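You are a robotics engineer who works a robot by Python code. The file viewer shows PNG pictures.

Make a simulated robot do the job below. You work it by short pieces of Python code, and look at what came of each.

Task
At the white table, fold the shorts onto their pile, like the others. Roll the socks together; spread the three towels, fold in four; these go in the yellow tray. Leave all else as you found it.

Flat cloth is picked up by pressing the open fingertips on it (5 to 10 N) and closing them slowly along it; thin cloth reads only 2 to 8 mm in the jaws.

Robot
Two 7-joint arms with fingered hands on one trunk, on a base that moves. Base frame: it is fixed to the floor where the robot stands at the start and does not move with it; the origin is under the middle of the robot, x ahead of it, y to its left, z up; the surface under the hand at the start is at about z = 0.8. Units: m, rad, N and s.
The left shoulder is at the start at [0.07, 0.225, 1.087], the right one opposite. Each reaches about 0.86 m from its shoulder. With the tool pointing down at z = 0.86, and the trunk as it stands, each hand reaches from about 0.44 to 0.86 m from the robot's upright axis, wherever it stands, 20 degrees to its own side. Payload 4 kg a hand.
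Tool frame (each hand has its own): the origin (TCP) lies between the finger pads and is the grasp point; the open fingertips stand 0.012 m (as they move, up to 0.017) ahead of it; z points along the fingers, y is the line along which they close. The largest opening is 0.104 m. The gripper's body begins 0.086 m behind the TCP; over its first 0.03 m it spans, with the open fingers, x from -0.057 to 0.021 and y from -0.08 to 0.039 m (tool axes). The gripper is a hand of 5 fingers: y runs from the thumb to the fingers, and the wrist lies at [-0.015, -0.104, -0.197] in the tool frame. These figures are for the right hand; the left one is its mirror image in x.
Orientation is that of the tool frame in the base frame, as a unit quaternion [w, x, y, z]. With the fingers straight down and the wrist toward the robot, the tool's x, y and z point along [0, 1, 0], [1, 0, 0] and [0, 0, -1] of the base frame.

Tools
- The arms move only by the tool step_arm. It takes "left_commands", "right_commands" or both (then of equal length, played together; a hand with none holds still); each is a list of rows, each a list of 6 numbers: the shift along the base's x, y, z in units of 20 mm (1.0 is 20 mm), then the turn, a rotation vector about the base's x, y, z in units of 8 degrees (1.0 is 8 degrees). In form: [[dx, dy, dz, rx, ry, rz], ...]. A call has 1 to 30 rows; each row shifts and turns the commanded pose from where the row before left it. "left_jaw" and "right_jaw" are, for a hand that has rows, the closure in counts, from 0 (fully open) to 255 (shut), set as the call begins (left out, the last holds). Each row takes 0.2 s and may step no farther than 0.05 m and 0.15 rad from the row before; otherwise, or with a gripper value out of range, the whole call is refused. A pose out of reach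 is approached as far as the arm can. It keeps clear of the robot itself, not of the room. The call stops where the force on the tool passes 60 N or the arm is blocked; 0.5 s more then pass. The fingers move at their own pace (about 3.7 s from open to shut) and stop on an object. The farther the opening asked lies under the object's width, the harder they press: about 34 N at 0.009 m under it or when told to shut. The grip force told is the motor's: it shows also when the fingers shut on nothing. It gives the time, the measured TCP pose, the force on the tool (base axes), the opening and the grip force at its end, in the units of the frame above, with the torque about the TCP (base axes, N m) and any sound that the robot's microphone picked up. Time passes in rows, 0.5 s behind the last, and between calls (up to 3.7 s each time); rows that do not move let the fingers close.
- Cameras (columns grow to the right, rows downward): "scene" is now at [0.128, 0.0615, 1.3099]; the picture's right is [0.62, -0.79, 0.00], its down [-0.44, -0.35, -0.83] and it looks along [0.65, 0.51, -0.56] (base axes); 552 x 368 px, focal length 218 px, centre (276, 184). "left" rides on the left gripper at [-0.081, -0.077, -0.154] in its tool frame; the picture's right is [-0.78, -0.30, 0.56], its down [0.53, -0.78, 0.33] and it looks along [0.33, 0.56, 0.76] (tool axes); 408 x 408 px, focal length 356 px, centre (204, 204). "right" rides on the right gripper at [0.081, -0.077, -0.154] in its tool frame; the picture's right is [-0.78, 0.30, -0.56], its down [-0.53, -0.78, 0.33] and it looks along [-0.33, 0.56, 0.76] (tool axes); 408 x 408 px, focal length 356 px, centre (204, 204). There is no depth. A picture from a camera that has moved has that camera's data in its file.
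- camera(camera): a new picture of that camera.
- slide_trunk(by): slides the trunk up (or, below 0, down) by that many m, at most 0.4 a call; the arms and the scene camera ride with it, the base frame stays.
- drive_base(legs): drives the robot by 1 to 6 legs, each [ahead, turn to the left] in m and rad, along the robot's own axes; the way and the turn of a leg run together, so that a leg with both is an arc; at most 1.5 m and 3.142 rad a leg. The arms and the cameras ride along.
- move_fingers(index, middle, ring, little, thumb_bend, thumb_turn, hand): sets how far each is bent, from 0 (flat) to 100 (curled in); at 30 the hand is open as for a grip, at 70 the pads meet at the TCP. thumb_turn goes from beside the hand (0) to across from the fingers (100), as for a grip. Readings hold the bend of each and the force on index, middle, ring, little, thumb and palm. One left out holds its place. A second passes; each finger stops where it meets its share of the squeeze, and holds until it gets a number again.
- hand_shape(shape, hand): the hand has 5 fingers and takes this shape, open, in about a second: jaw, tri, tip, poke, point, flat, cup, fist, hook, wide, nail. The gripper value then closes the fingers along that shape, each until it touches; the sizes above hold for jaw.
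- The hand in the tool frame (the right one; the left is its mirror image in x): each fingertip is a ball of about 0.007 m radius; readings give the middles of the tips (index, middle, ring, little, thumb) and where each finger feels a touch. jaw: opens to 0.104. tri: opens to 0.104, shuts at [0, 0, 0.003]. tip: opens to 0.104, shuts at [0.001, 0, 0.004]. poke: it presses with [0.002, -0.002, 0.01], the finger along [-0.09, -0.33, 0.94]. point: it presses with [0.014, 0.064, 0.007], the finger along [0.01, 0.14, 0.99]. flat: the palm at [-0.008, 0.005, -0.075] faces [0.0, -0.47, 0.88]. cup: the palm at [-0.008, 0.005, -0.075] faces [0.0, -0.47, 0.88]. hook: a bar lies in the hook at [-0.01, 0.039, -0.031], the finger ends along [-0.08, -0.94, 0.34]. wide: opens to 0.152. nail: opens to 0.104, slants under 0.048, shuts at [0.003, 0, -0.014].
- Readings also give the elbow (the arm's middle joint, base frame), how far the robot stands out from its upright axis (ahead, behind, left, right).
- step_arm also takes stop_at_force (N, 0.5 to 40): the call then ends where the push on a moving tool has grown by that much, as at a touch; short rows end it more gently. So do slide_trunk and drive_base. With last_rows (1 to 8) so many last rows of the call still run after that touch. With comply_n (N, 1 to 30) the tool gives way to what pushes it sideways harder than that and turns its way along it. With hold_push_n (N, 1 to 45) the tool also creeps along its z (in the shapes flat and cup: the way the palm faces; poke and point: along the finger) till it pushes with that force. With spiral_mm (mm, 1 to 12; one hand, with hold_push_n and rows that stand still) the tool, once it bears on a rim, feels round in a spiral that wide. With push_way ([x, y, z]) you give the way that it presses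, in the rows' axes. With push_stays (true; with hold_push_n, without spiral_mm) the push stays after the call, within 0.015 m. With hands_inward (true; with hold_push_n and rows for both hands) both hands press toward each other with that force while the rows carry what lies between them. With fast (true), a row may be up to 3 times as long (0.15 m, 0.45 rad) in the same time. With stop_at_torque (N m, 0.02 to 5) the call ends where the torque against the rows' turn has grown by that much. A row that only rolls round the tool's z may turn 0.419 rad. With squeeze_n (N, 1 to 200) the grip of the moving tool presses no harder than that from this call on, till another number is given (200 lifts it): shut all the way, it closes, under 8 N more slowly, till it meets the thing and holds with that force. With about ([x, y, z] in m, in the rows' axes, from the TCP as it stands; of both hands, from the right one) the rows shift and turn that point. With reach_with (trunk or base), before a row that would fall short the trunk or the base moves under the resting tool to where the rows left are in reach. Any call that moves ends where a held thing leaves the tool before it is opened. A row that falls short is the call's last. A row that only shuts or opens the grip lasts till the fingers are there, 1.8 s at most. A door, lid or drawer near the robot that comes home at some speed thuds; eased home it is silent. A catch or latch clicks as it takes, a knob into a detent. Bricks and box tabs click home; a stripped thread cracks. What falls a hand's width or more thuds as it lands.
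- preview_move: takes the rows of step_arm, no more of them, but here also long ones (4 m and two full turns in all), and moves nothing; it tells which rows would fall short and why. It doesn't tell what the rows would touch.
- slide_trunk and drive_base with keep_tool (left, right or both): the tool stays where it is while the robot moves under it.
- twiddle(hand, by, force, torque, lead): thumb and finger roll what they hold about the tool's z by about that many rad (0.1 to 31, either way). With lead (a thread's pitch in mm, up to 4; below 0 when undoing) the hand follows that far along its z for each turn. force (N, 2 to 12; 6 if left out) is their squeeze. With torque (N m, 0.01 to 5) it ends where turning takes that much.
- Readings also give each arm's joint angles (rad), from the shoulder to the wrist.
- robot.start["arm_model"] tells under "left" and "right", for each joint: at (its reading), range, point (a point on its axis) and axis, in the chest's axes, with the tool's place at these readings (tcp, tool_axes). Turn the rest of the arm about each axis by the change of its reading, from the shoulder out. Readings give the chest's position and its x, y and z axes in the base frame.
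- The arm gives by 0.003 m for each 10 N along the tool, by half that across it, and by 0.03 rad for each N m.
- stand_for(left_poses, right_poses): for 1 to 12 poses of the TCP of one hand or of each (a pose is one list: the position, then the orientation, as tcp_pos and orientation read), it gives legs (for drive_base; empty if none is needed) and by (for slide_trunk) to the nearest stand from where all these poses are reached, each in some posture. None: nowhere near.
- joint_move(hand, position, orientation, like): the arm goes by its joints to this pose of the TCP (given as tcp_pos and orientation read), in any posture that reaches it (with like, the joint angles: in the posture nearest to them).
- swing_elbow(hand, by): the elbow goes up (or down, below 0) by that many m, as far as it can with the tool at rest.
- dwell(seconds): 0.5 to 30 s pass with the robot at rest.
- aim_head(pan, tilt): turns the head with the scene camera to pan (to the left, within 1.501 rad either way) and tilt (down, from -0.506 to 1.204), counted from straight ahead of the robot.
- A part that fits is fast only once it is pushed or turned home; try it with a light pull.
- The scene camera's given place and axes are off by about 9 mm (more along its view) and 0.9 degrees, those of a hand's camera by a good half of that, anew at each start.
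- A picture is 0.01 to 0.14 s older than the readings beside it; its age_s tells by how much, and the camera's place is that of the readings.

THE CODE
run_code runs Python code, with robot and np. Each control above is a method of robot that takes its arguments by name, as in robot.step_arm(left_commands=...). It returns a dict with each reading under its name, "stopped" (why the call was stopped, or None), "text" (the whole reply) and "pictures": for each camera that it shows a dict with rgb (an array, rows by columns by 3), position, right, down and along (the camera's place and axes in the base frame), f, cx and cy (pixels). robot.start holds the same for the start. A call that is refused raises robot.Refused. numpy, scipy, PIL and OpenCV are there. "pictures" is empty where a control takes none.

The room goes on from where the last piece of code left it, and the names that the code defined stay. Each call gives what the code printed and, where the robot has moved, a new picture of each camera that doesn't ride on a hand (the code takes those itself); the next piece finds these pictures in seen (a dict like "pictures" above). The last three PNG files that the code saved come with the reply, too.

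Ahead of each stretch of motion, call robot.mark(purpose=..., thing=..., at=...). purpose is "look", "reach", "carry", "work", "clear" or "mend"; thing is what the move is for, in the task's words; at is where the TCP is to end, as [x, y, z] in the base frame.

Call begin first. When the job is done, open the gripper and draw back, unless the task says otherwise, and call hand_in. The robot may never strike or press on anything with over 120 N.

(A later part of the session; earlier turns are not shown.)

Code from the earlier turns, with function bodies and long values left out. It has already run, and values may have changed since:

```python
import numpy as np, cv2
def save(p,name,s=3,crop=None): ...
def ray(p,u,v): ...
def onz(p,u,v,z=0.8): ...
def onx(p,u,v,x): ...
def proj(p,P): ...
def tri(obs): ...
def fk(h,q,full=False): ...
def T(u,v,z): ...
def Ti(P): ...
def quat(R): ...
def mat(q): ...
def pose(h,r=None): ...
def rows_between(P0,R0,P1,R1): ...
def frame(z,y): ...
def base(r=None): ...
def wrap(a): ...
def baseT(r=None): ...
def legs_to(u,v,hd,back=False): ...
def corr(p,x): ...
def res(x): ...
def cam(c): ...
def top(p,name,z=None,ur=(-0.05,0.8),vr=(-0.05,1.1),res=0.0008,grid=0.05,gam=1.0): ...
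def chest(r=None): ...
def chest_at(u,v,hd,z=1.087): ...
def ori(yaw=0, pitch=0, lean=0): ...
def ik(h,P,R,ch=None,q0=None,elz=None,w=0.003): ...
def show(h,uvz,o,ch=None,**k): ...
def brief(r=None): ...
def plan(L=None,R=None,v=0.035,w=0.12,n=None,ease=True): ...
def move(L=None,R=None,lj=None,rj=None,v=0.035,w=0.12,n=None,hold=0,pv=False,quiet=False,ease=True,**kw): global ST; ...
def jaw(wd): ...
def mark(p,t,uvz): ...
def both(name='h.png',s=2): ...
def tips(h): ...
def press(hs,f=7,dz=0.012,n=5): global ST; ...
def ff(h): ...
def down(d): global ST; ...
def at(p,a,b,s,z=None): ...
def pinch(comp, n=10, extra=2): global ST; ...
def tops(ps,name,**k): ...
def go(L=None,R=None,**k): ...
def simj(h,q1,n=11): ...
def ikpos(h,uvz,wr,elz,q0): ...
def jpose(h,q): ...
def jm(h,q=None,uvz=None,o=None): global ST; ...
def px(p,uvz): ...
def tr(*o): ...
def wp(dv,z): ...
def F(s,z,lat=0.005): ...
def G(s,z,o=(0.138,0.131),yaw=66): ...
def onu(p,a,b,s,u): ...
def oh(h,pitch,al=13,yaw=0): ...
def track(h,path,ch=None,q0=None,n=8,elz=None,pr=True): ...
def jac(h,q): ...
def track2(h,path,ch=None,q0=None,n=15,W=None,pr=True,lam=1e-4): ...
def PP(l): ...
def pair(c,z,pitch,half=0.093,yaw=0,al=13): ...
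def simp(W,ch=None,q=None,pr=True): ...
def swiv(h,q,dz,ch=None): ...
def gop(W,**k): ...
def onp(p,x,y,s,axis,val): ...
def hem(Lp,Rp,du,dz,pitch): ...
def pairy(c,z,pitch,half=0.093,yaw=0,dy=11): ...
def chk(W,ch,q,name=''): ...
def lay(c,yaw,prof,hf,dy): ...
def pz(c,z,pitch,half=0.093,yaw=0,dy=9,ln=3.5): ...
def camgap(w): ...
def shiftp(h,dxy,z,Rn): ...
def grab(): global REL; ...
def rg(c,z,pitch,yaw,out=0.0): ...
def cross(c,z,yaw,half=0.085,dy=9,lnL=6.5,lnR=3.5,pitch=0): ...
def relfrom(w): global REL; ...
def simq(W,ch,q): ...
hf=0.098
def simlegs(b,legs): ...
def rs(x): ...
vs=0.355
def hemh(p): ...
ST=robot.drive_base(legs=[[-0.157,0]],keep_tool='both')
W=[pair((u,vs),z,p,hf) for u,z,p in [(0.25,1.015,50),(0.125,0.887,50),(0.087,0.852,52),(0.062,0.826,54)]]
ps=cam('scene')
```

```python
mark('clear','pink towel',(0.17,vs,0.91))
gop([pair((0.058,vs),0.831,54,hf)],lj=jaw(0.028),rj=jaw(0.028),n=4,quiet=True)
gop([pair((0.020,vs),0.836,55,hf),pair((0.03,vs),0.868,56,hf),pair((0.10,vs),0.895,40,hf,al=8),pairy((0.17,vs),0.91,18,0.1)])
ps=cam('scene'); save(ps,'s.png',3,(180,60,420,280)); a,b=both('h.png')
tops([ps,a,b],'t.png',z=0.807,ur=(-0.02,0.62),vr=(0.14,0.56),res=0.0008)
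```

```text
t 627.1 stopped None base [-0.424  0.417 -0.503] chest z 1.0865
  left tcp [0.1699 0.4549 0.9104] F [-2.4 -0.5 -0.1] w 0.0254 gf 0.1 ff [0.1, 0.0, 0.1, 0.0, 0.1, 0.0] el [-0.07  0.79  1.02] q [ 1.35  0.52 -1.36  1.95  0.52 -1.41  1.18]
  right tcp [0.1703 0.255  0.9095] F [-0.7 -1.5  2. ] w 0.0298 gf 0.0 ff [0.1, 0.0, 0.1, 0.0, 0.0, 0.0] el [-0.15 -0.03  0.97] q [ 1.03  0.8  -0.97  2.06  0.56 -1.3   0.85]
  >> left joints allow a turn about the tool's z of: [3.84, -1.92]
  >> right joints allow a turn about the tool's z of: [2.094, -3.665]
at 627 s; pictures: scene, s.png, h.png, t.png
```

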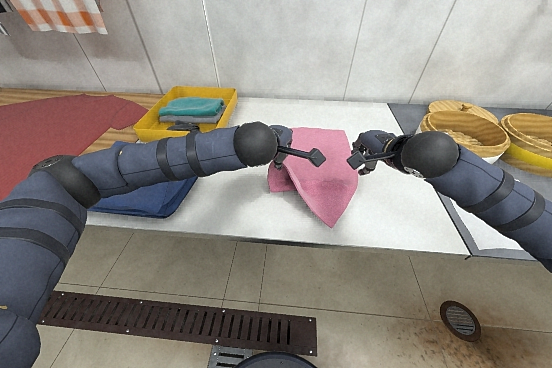

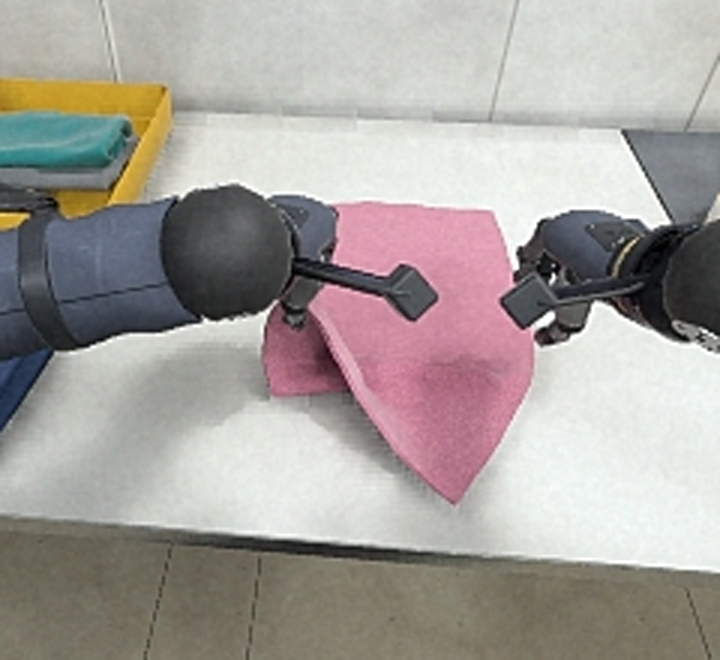

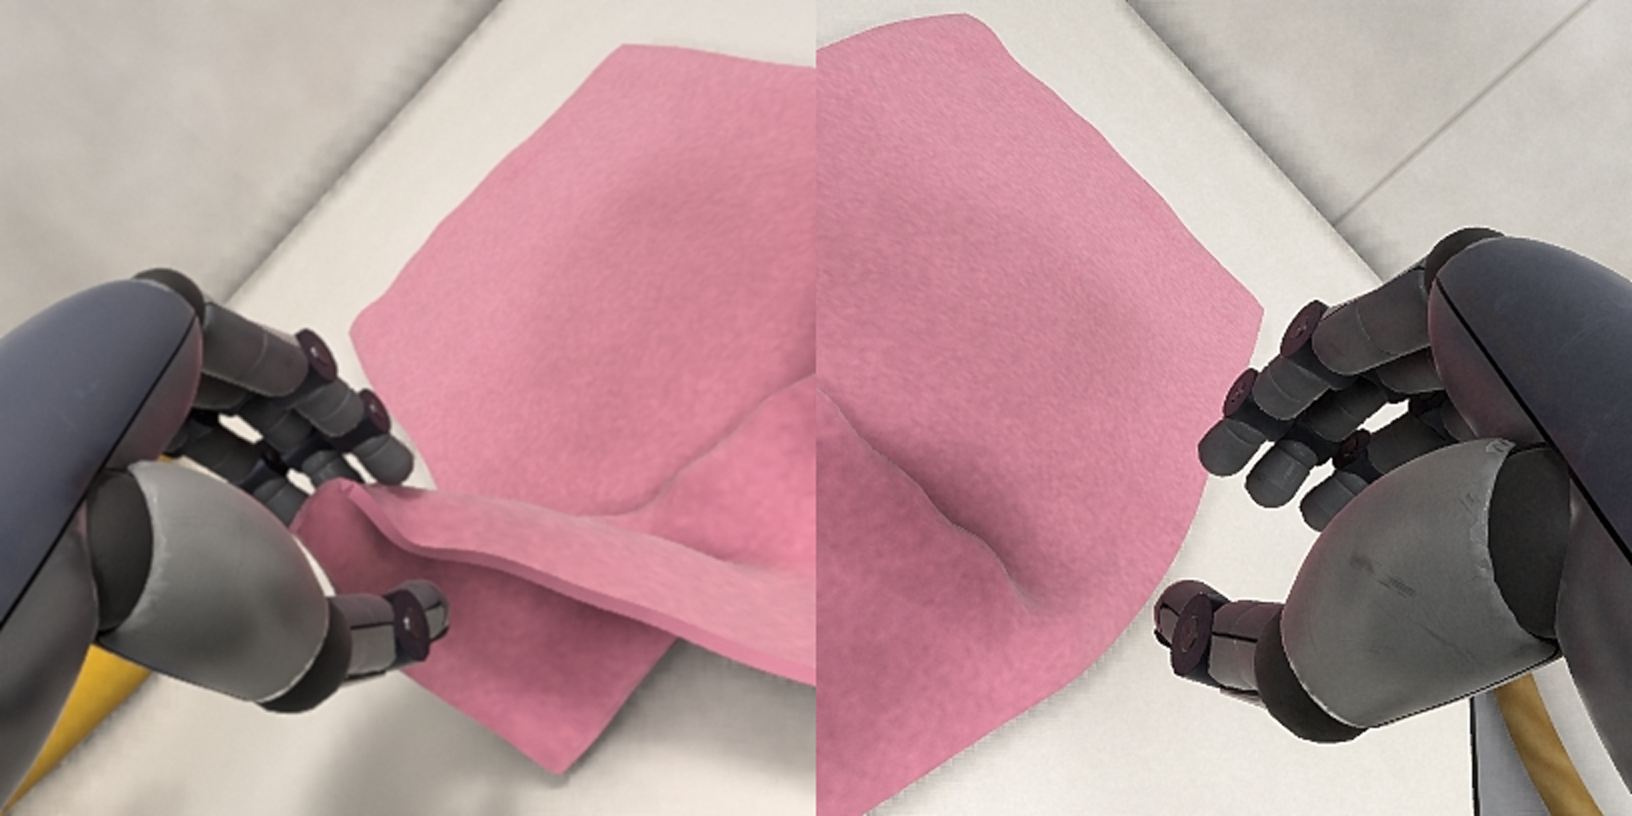

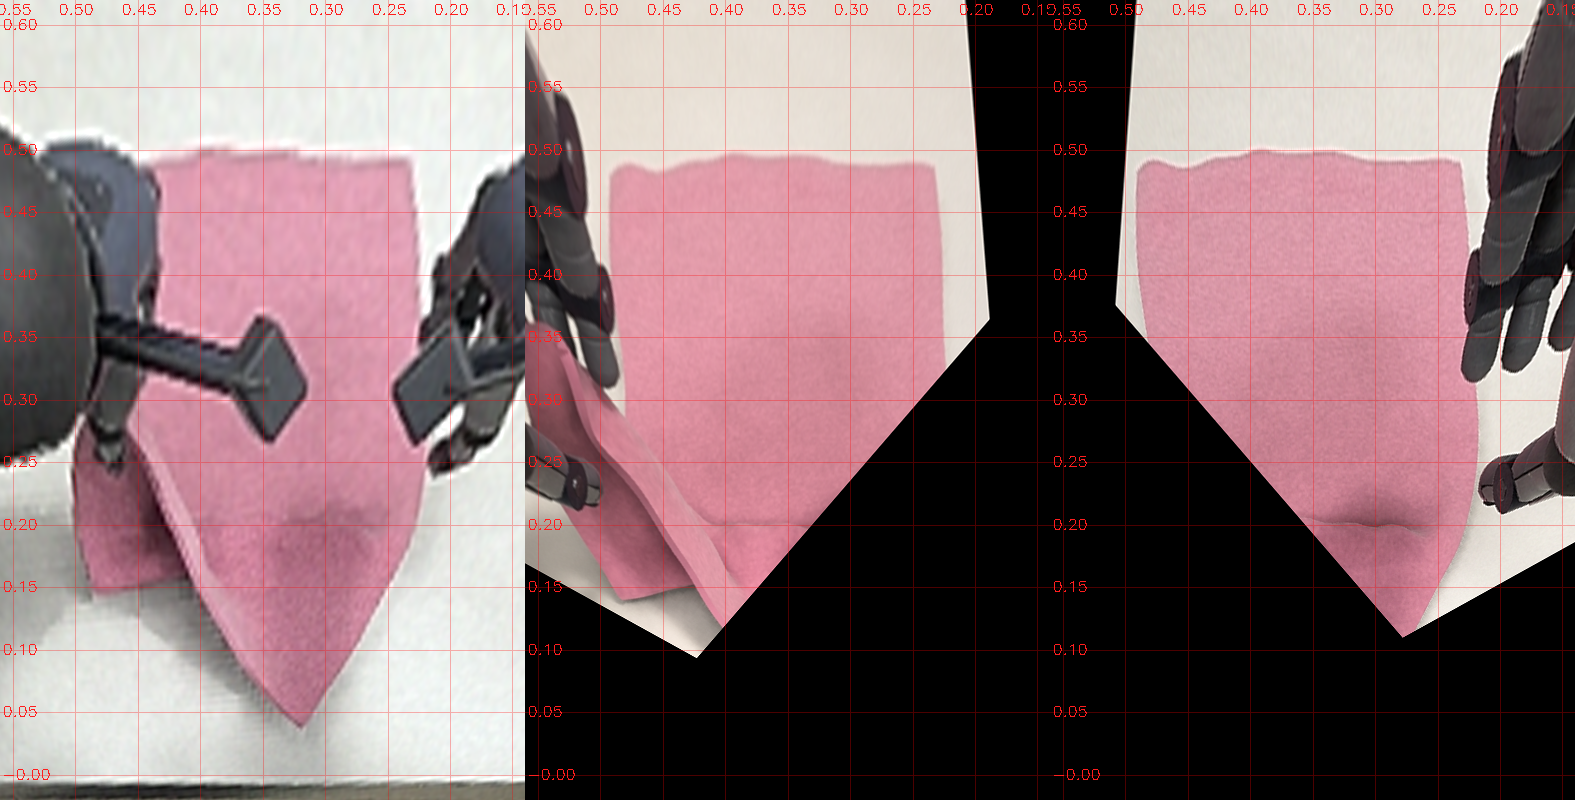

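```python
print(ST['left_bend'],ST['right_bend']); print(tips('left')); print(tips('right'))
save(a,'a.png',5,(80,190,280,340))
print(tr((a,345/2,482/2,1),(ps,300/3+180,290/3+60,1)))
wl={'left':(tuple(Ti(pose('left')[0])),pose('left')[1])}
for yw_,dy_,ln_ in [(0,9,3.5),(0,12,5),(0,0,5),(0,-10,5)]:
    r=pz((0.077,0.314),0.811,0,0.0,yw_,dy_,ln_)['right']; w=dict(wl,right=r); print(dy_,'gap',round(camgap(w),3))
    track2('right',PP([pz((0.10,0.29),0.86,4,0.0,yw_,dy_,ln_)['right'],r]))
```

```text
[59.0, 59.0, 59.0, 59.0, 61.0, 100.0] [59.0, 59.0, 59.0, 59.0, 59.0, 100.0]
[[0.18968573 0.44485923 0.91177092]
 [0.19290281 0.46117618 0.91339493]
 [0.19571614 0.47700725 0.91898263]
 [0.19557475 0.49206432 0.93097116]
 [0.15071222 0.4591449  0.90071945]]
[[0.18991517 0.26520683 0.91188391]
 [0.19371513 0.24864395 0.91270931]
 [0.19577364 0.23146828 0.91759079]
 [0.19689148 0.21853606 0.93050272]
 [0.15062351 0.25170783 0.89957978]]
(array([0.189, 0.461, 0.91 ]), np.float64(6.6))
9 gap 0.077
right [0.1  0.29 0.86] q [ 0.98  0.75 -0.99  2.14  0.69 -1.48  0.99] err 0.000 el [-0.14 -0.02  0.95] wr [-0.01  0.25  1.05] minel 0.95
right [0.08 0.31 0.81] q [ 0.9   0.7  -1.06  2.13  0.62 -1.48  1.05] err 0.000 el [-0.14 -0.01  0.93] wr [-0.02  0.27  1.01] minel 0.93
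12 gap 0.079
right [0.1  0.29 0.86] q [ 0.97  0.78 -0.98  2.13  0.74 -1.41  0.94] err 0.000 el [-0.14 -0.03  0.95] wr [-0.01  0.24  1.05] minel 0.95
right [0.08 0.31 0.81] q [ 0.9   0.72 -1.05  2.13  0.66 -1.41  1.  ] err 0.000 el [-0.14 -0.01  0.93] wr [-0.02  0.26  1.01] minel 0.93
0 gap 0.068
right [0.1  0.29 0.86] q [ 0.96  0.71 -0.98  2.15  0.61 -1.58  1.14] err 0.000 el [-0.13 -0.01  0.94] wr [-0.02  0.26  1.05] minel 0.94
right [0.08 0.31 0.81] q [ 0.88  0.66 -1.05  2.14  0.54 -1.58  1.2 ] err 0.000 el [-0.13  0.    0.92] wr [-0.03  0.28  1.01] minel 0.92
-10 gap 0.062
right [0.1  0.29 0.86] q [ 0.95  0.65 -0.98  2.15  0.52 -1.72  1.29] err 0.000 el [-0.12  0.01  0.93] wr [-0.02  0.28  1.05] minel 0.93
right [0.08 0.31 0.81] q [ 0.88  0.6  -1.06  2.13  0.46 -1.72  1.34] err 0.000 el [-0.13  0.02  0.91] wr [-0.03  0.3   1.01] minel 0.91
at 627 s; pictures: a.png
```

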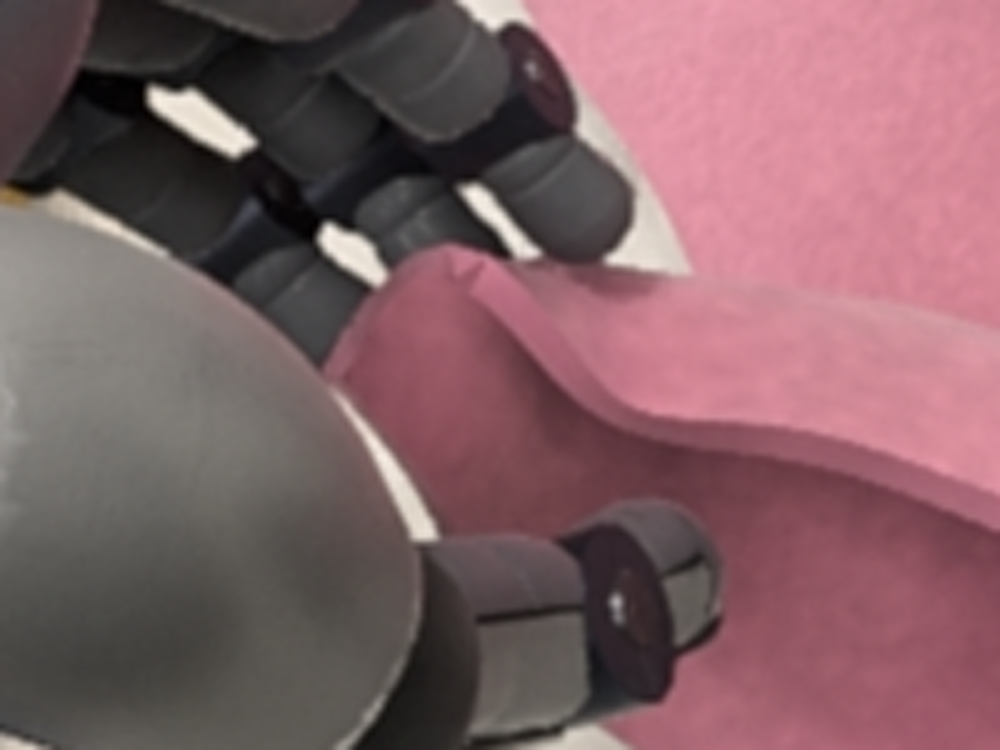

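```python
mark('mend','pink towel',(0.077,0.312,0.811))
go(R=[pz((0.11,0.285),0.875,6,0.0,0,4,4)['right'],pz((0.078,0.310),0.832,0,0.0,0,0,4)['right']],rj=jaw(0.034))
ps=cam('scene'); save(ps,'s.png',5,(240,120,420,260)); a,b=both('h.png')
tops([a,b],'t.png',z=0.808,ur=(-0.02,0.25),vr=(0.18,0.52),res=0.0005)
print(tips('right'))
```

```text
t 628.6 stopped None base [-0.424  0.417 -0.503] chest z 1.0856
  left tcp [0.1699 0.4551 0.9104] F [-2.4 -1.   0.3] w 0.0267 gf 0.1 ff [0.0, 0.0, 0.0, 0.0, 0.0, 0.0] el [-0.07  0.79  1.02] q [ 1.35  0.52 -1.36  1.95  0.51 -1.41  1.18]
  right tcp [0.0772 0.3095 0.8323] F [-0.7 -2.1  2.2] w 0.0344 gf 0.1 ff [0.1, 0.0, 0.0, 0.0, 0.1, 0.1] el [-0.13  0.    0.93] q [ 0.94  0.66 -1.04  2.15  0.6  -1.64  1.2 ]
  >> right joints allow a turn about the tool's z of: [1.745, -4.014]
[[0.10108328 0.31516736 0.82895739]
 [0.10004877 0.298592   0.82664936]
 [0.10172196 0.28216106 0.83086417]
 [0.10430625 0.26626803 0.84192957]
 [0.05284041 0.30989114 0.82972993]]
at 629 s; pictures: scene, s.png, h.png, t.png
```

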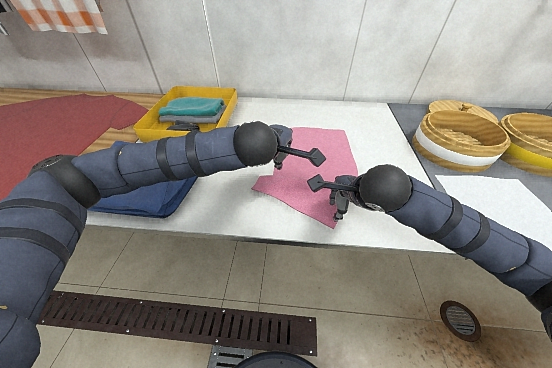

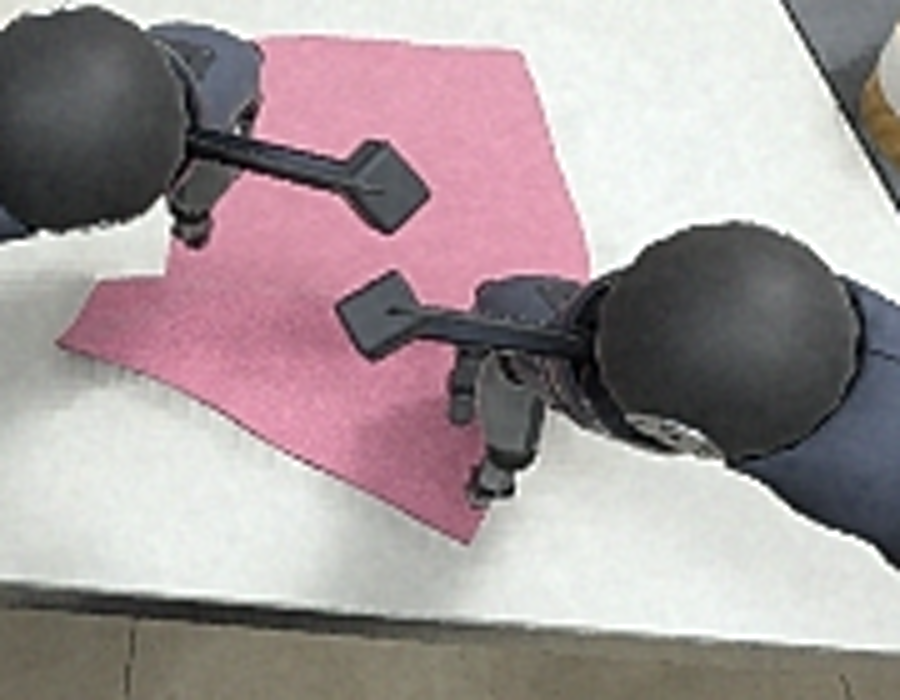

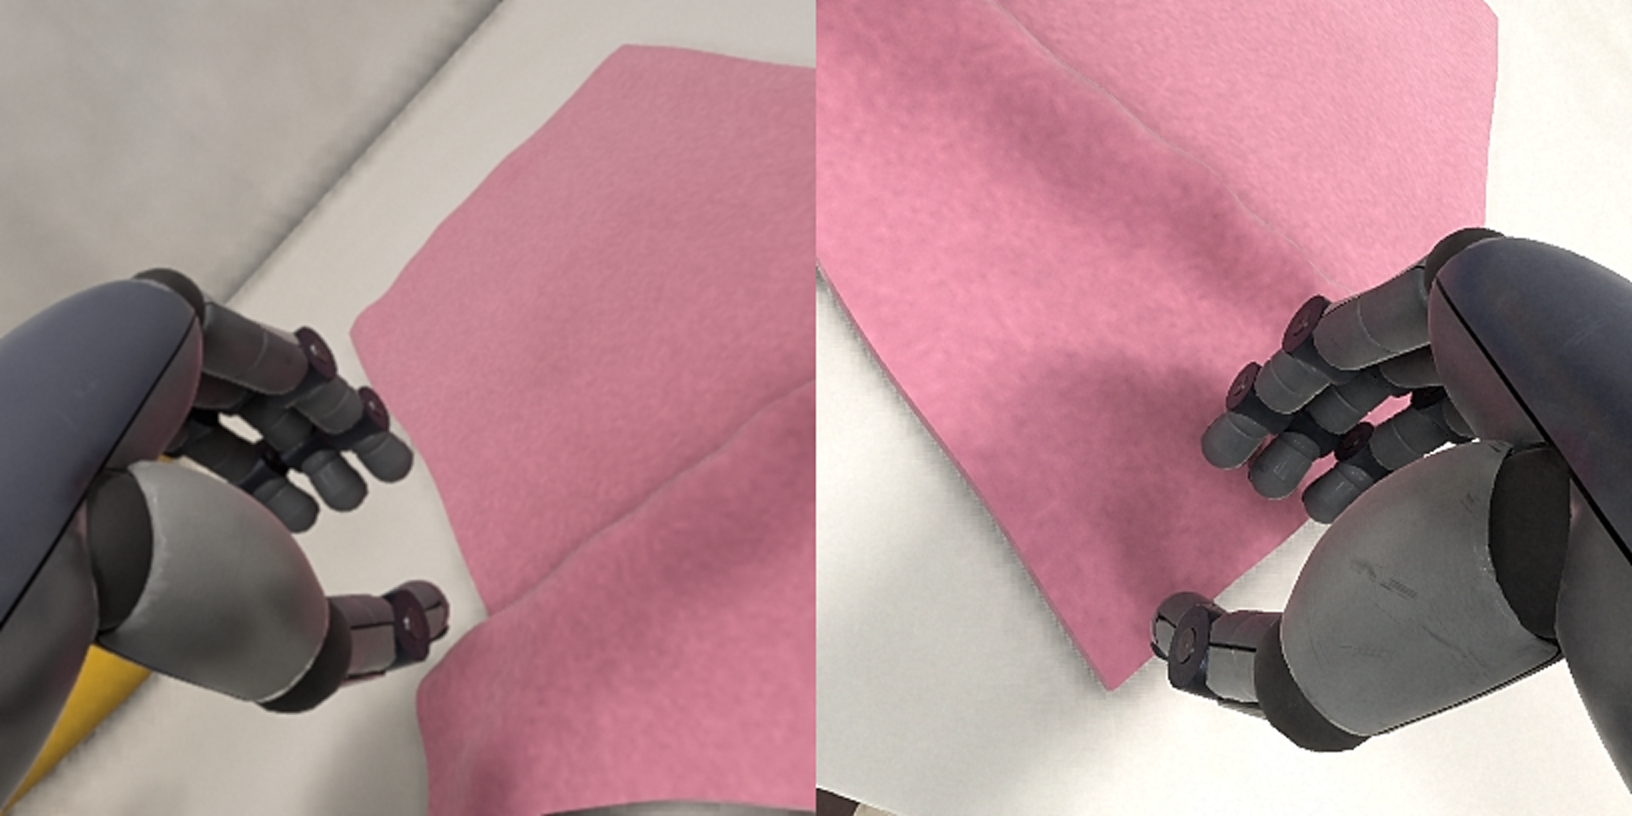

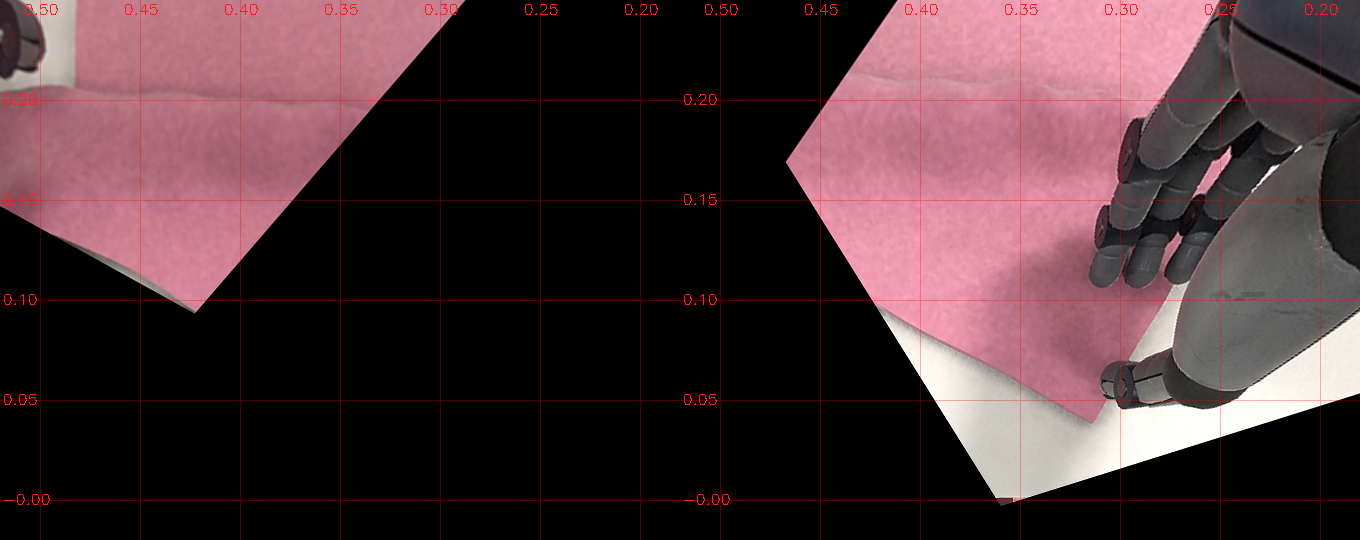

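```python
tops([ps,a,b],'t.png',z=0.809,ur=(-0.02,0.55),vr=(0.18,0.60),res=0.0008)
print(onp(ps,58+240*5,345+120*5,5,2,0.81), onp(ps,98+240*5,282+120*5,5,2,0.825), onp(ps,468+240*5,545+120*5,5,2,0.807))
print(tr((a,420/2,685/2,1),(ps,98/5+240,282/5+120,1)))
```

```text
[0.149 0.541 0.81 ] [0.188 0.522 0.825] [0.036 0.314 0.807]
(array([0.206, 0.526, 0.806]), np.float64(1.1))
at 629 s; pictures: t.png
```

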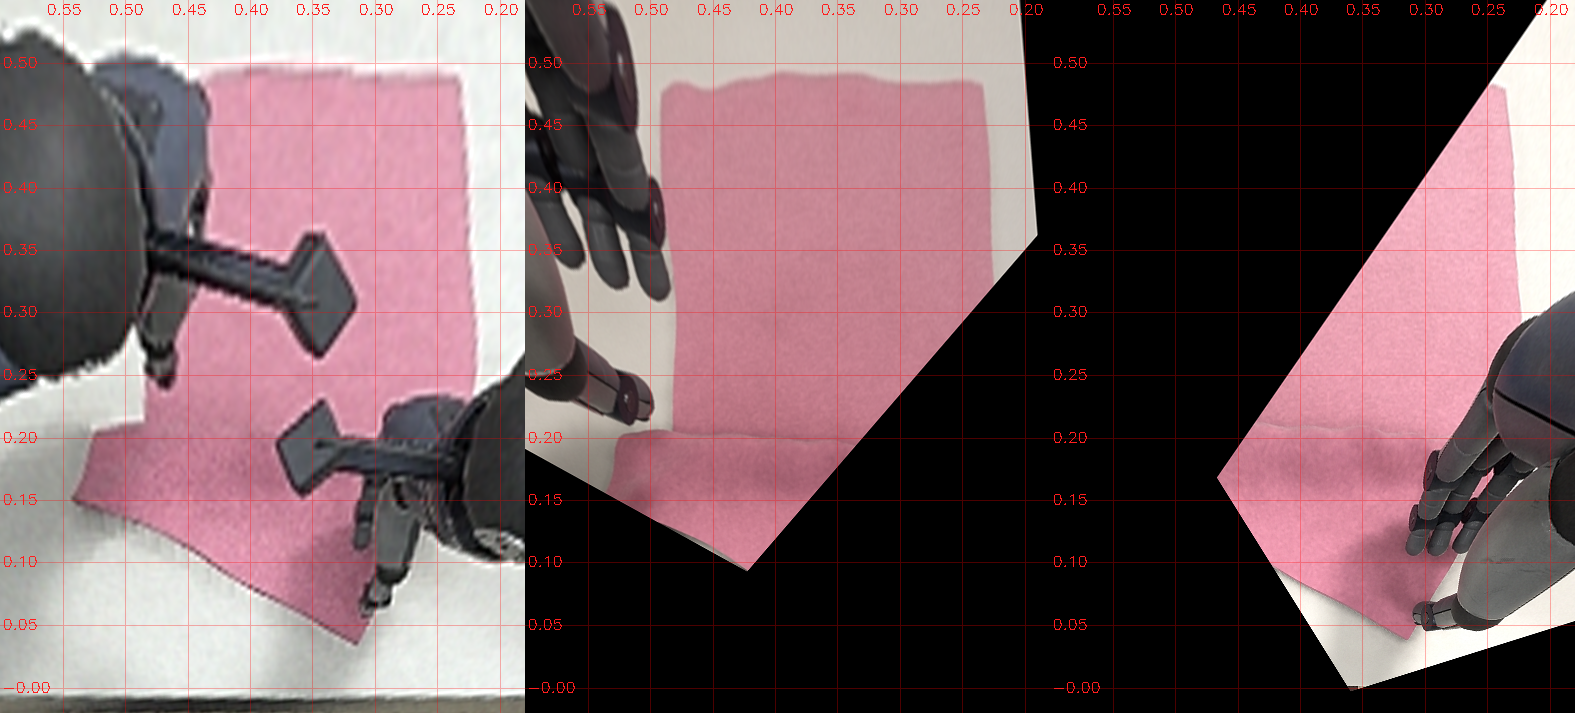

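```python
def two(l,r): return {'left':((l[0],l[1],l[2]),ori(l[3],l[4],4)),'right':((r[0],r[1],r[2]),ori(r[3],r[4],-4))}
Wm=[two((0.161,0.507,0.85,-18,6),(0.079,0.315,0.826,-7,0)),two((0.160,0.513,0.8095,-20,3),(0.080,0.318,0.8095,-10,0))]
Wn=[two((0.125,0.503,0.85,-12,8),(0.072,0.295,0.84,0,6)),two((0.065,0.475,0.845,0,12),(0.061,0.258,0.838,12,10)),two((0.043,0.461,0.821,4,12),(0.059,0.249,0.821,15,10))]
print([round(camgap(w),3) for w in Wm+Wn]); simp(Wm+Wn)
mark('mend','pink towel',(0.160,0.513,0.81))
gop(Wm,v=0.02,lj=jaw(0.030))
a,b=both('h.png'); print(tips('left')); print(tips('right'))
```

```text
[np.float64(0.086), np.float64(0.086), np.float64(0.095), np.float64(0.098), np.float64(0.091)]
left [0.16 0.51 0.85] q [ 1.26  0.72 -1.33  1.89  0.81 -1.13  0.95] err 0.000 el [-0.1   0.84  1.01] wr [0.05 0.57 1.03] minel 1.01
left [0.16 0.51 0.81] q [ 1.21  0.72 -1.37  1.83  0.83 -1.06  0.88] err 0.000 el [-0.1   0.84  1.  ] wr [0.06 0.58 1.  ] minel 1.00
left [0.13 0.5  0.85] q [ 1.22  0.73 -1.33  2.06  0.65 -1.27  1.17] err 0.000 el [-0.1   0.85  1.  ] wr [0.   0.56 1.03] minel 1.00
left [0.07 0.48 0.84] q [ 1.15  0.59 -1.4   2.25  0.39 -1.66  1.52] err 0.000 el [-0.09  0.81  0.97] wr [-0.08  0.5   1.01] minel 0.97
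left [0.04 0.46 0.82] q [ 1.1   0.51 -1.46  2.26  0.29 -1.78  1.63] err 0.000 el [-0.08  0.78  0.95] wr [-0.1   0.48  0.99] minel 0.95
right [0.08 0.32 0.83] q [ 0.93  0.6  -1.06  2.14  0.53 -1.72  1.3 ] err 0.000 el [-0.12  0.02  0.92] wr [-0.03  0.3   1.02] minel 0.92
right [0.08 0.32 0.81] q [ 0.91  0.58 -1.09  2.11  0.47 -1.73  1.35] err 0.000 el [-0.12  0.03  0.91] wr [-0.03  0.31  1.01] minel 0.91
right [0.07 0.3  0.84] q [ 0.91  0.73 -1.06  2.25  0.5  -1.59  1.23] err 0.000 el [-0.14 -0.02  0.93] wr [-0.05  0.27  1.02] minel 0.91
right [0.06 0.26 0.84] q [ 0.84  0.99 -1.02  2.33  0.57 -1.26  1.06] err 0.000 el [-0.2  -0.07  0.96] wr [-0.07  0.2   1.01] minel 0.91
right [0.06 0.25 0.82] q [ 0.8   1.04 -1.03  2.31  0.57 -1.14  1.  ] err 0.000 el [-0.21 -0.08  0.96] wr [-0.07  0.19  1.  ] minel 0.91
t 630.8 stopped None base [-0.424  0.417 -0.503] chest z 1.0862
  left tcp [0.1603 0.5122 0.8149] F [-0.8 -0.2 10.1] w 0.0279 gf 0.1 ff [0.1, 0.1, 0.1, 0.0, 0.0, 0.0] el [-0.11  0.84  1.  ] q [ 1.22  0.72 -1.36  1.83  0.82 -1.05  0.88]
  right tcp [0.0802 0.3179 0.8144] F [-2.4 -1.4 11.6] w 0.0353 gf 0.0 ff [0.0, 0.0, 0.0, 0.0, 0.1, 0.0] el [-0.13  0.03  0.92] q [ 0.91  0.58 -1.08  2.11  0.47 -1.72  1.34]
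  >> left joints allow a turn about the tool's z of: [3.142, -2.443]
  >> right joints allow a turn about the tool's z of: [1.571, -4.189]
[[0.17791304 0.49959123 0.8125492 ]
 [0.18498671 0.51444993 0.81168759]
 [0.19126569 0.52968466 0.81477909]
 [0.19636115 0.54497411 0.82555539]
 [0.13871761 0.51993909 0.8103992 ]]
[[0.10469766 0.31968286 0.81128156]
 [0.10196588 0.30279567 0.81076184]
 [0.10010386 0.28698324 0.81304004]
 [0.10004946 0.27084529 0.82405246]
 [0.05622161 0.32208322 0.81162935]]
at 631 s; pictures: scene, h.png
```

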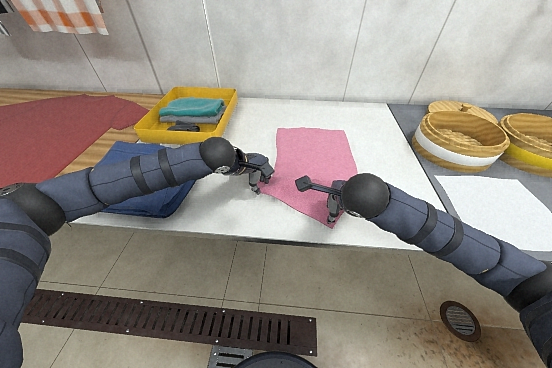

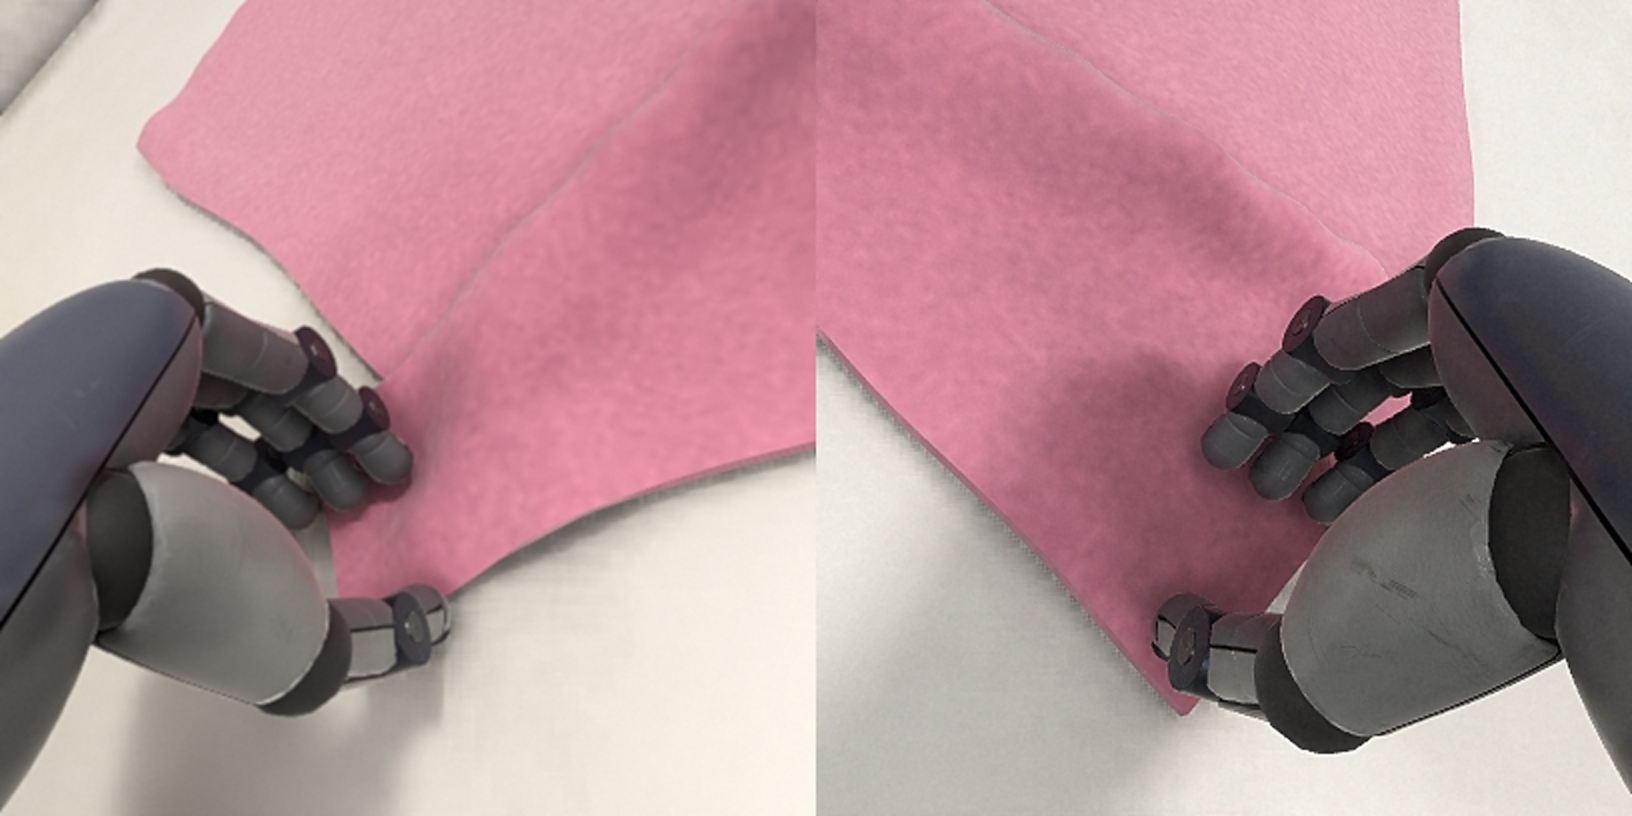

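```python
pinch({'left':0,'right':0},n=7,extra=1)
mark('mend','pink towel',(0.05,0.355,0.821))
gop([two((0.135,0.505,0.855,-14,8),(0.073,0.300,0.845,-2,6))],v=0.02)
a,b=both('h.png'); ps=cam('scene'); save(ps,'s.png',5,(220,120,420,260))
```

```text
t 634.3 stopped None base [-0.424  0.417 -0.503] chest z 1.0859
  left tcp [0.1591 0.5105 0.8138] F [-2.1 -3.3  8.2] w 0.0012 gf 33.9 ff [0.0, 0.1, 0.1, 0.0, 0.0, 0.0] el [-0.11  0.84  1.  ] q [ 1.21  0.72 -1.36  1.83  0.83 -1.06  0.88]
  right tcp [0.0804 0.3188 0.8147] F [-0.7  0.1 10.8] w 0.0 gf 34.4 ff [0.0, 0.0, 0.0, 0.0, 0.0, 0.0] el [-0.13  0.03  0.92] q [ 0.91  0.58 -1.08  2.11  0.48 -1.72  1.34]
  >> left joints allow a turn about the tool's z of: [3.142, -2.443]
  >> right joints allow a turn about the tool's z of: [1.571, -4.189]
t 635.5 stopped None base [-0.424  0.417 -0.445] chest z 1.0863
  left tcp [0.1344 0.5047 0.8502] F [-2.  -6.8 -0.5] w 0.0012 gf 33.9 ff [0.1, 0.0, 0.1, 0.0, 0.0, 0.0] el [-0.11  0.85  1.  ] q [ 1.22  0.74 -1.32  2.02  0.7  -1.22  1.1 ]
  right tcp [0.0728 0.3015 0.8397] F [1.4 5.  2.2] w 0.0 gf 34.0 ff [0.1, 0.0, 0.0, 0.0, 0.0, 0.0] el [-0.14 -0.01  0.93] q [ 0.93  0.7  -1.07  2.24  0.49 -1.64  1.27]
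  >> left joints allow a turn about the tool's z of: [3.665, -2.094]
  >> right joints allow a turn about the tool's z of: [1.571, -4.189]
at 636 s; pictures: scene, h.png, s.png
```

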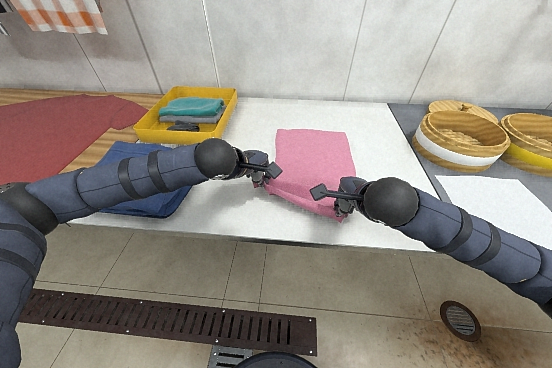

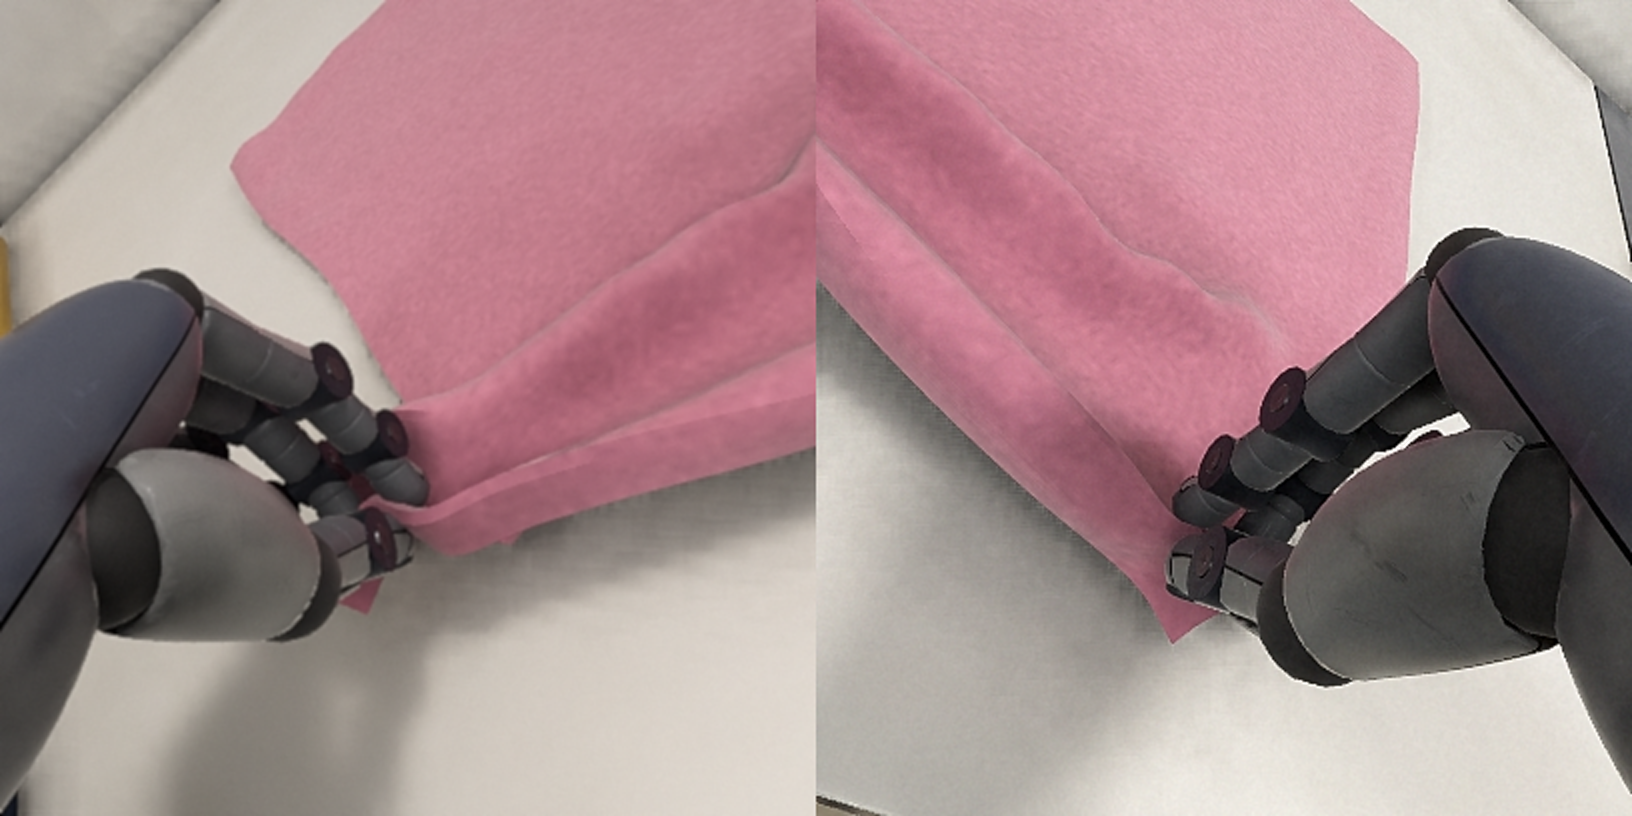

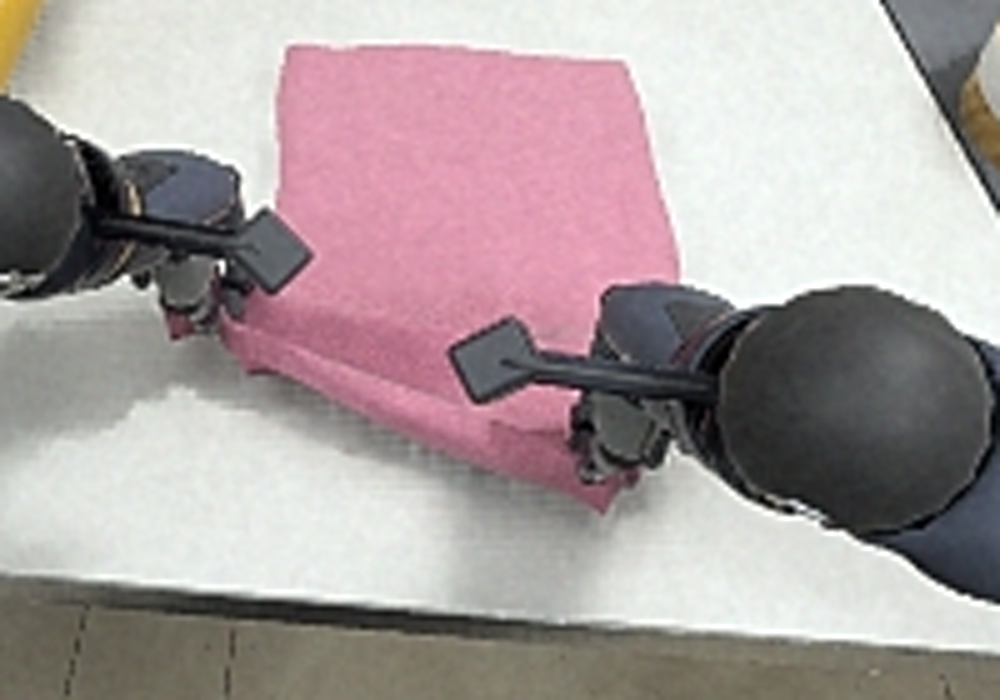

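```python
gop([two((0.085,0.483,0.855,-4,12),(0.062,0.276,0.852,8,10)),two((0.046,0.462,0.845,3,14),(0.056,0.254,0.845,14,12))],v=0.018)
a,b=both('h.png'); ps=cam('scene'); save(ps,'s.png',5,(220,120,420,260))
tops([ps,a,b],'t.png',z=0.807,ur=(-0.02,0.55),vr=(0.16,0.56),res=0.0008)
```

```text
t 637.3 stopped None base [-0.424  0.417 -0.503] chest z 1.0856
  left tcp [0.0473 0.4639 0.8452] F [-1.4 -3.   0.7] w 0.0012 gf 33.9 ff [0.0, 0.1, 0.0, 0.0, 0.1, 0.1] el [-0.09  0.79  0.96] q [ 1.13  0.52 -1.43  2.29  0.31 -1.8   1.6 ]
  right tcp [0.0562 0.2525 0.8451] F [-0.5  3.8  2.1] w 0.0 gf 34.5 ff [0.0, 0.1, 0.0, 0.0, 0.0, 0.0] el [-0.22 -0.08  0.97] q [ 0.82  1.04 -1.    2.36  0.56 -1.2   1.04]
  >> left joints allow a turn about the tool's z of: [4.712, -1.222]
  >> right joints allow a turn about the tool's z of: [0.873, -4.014]
at 638 s; pictures: scene, h.png, s.png, t.png
```

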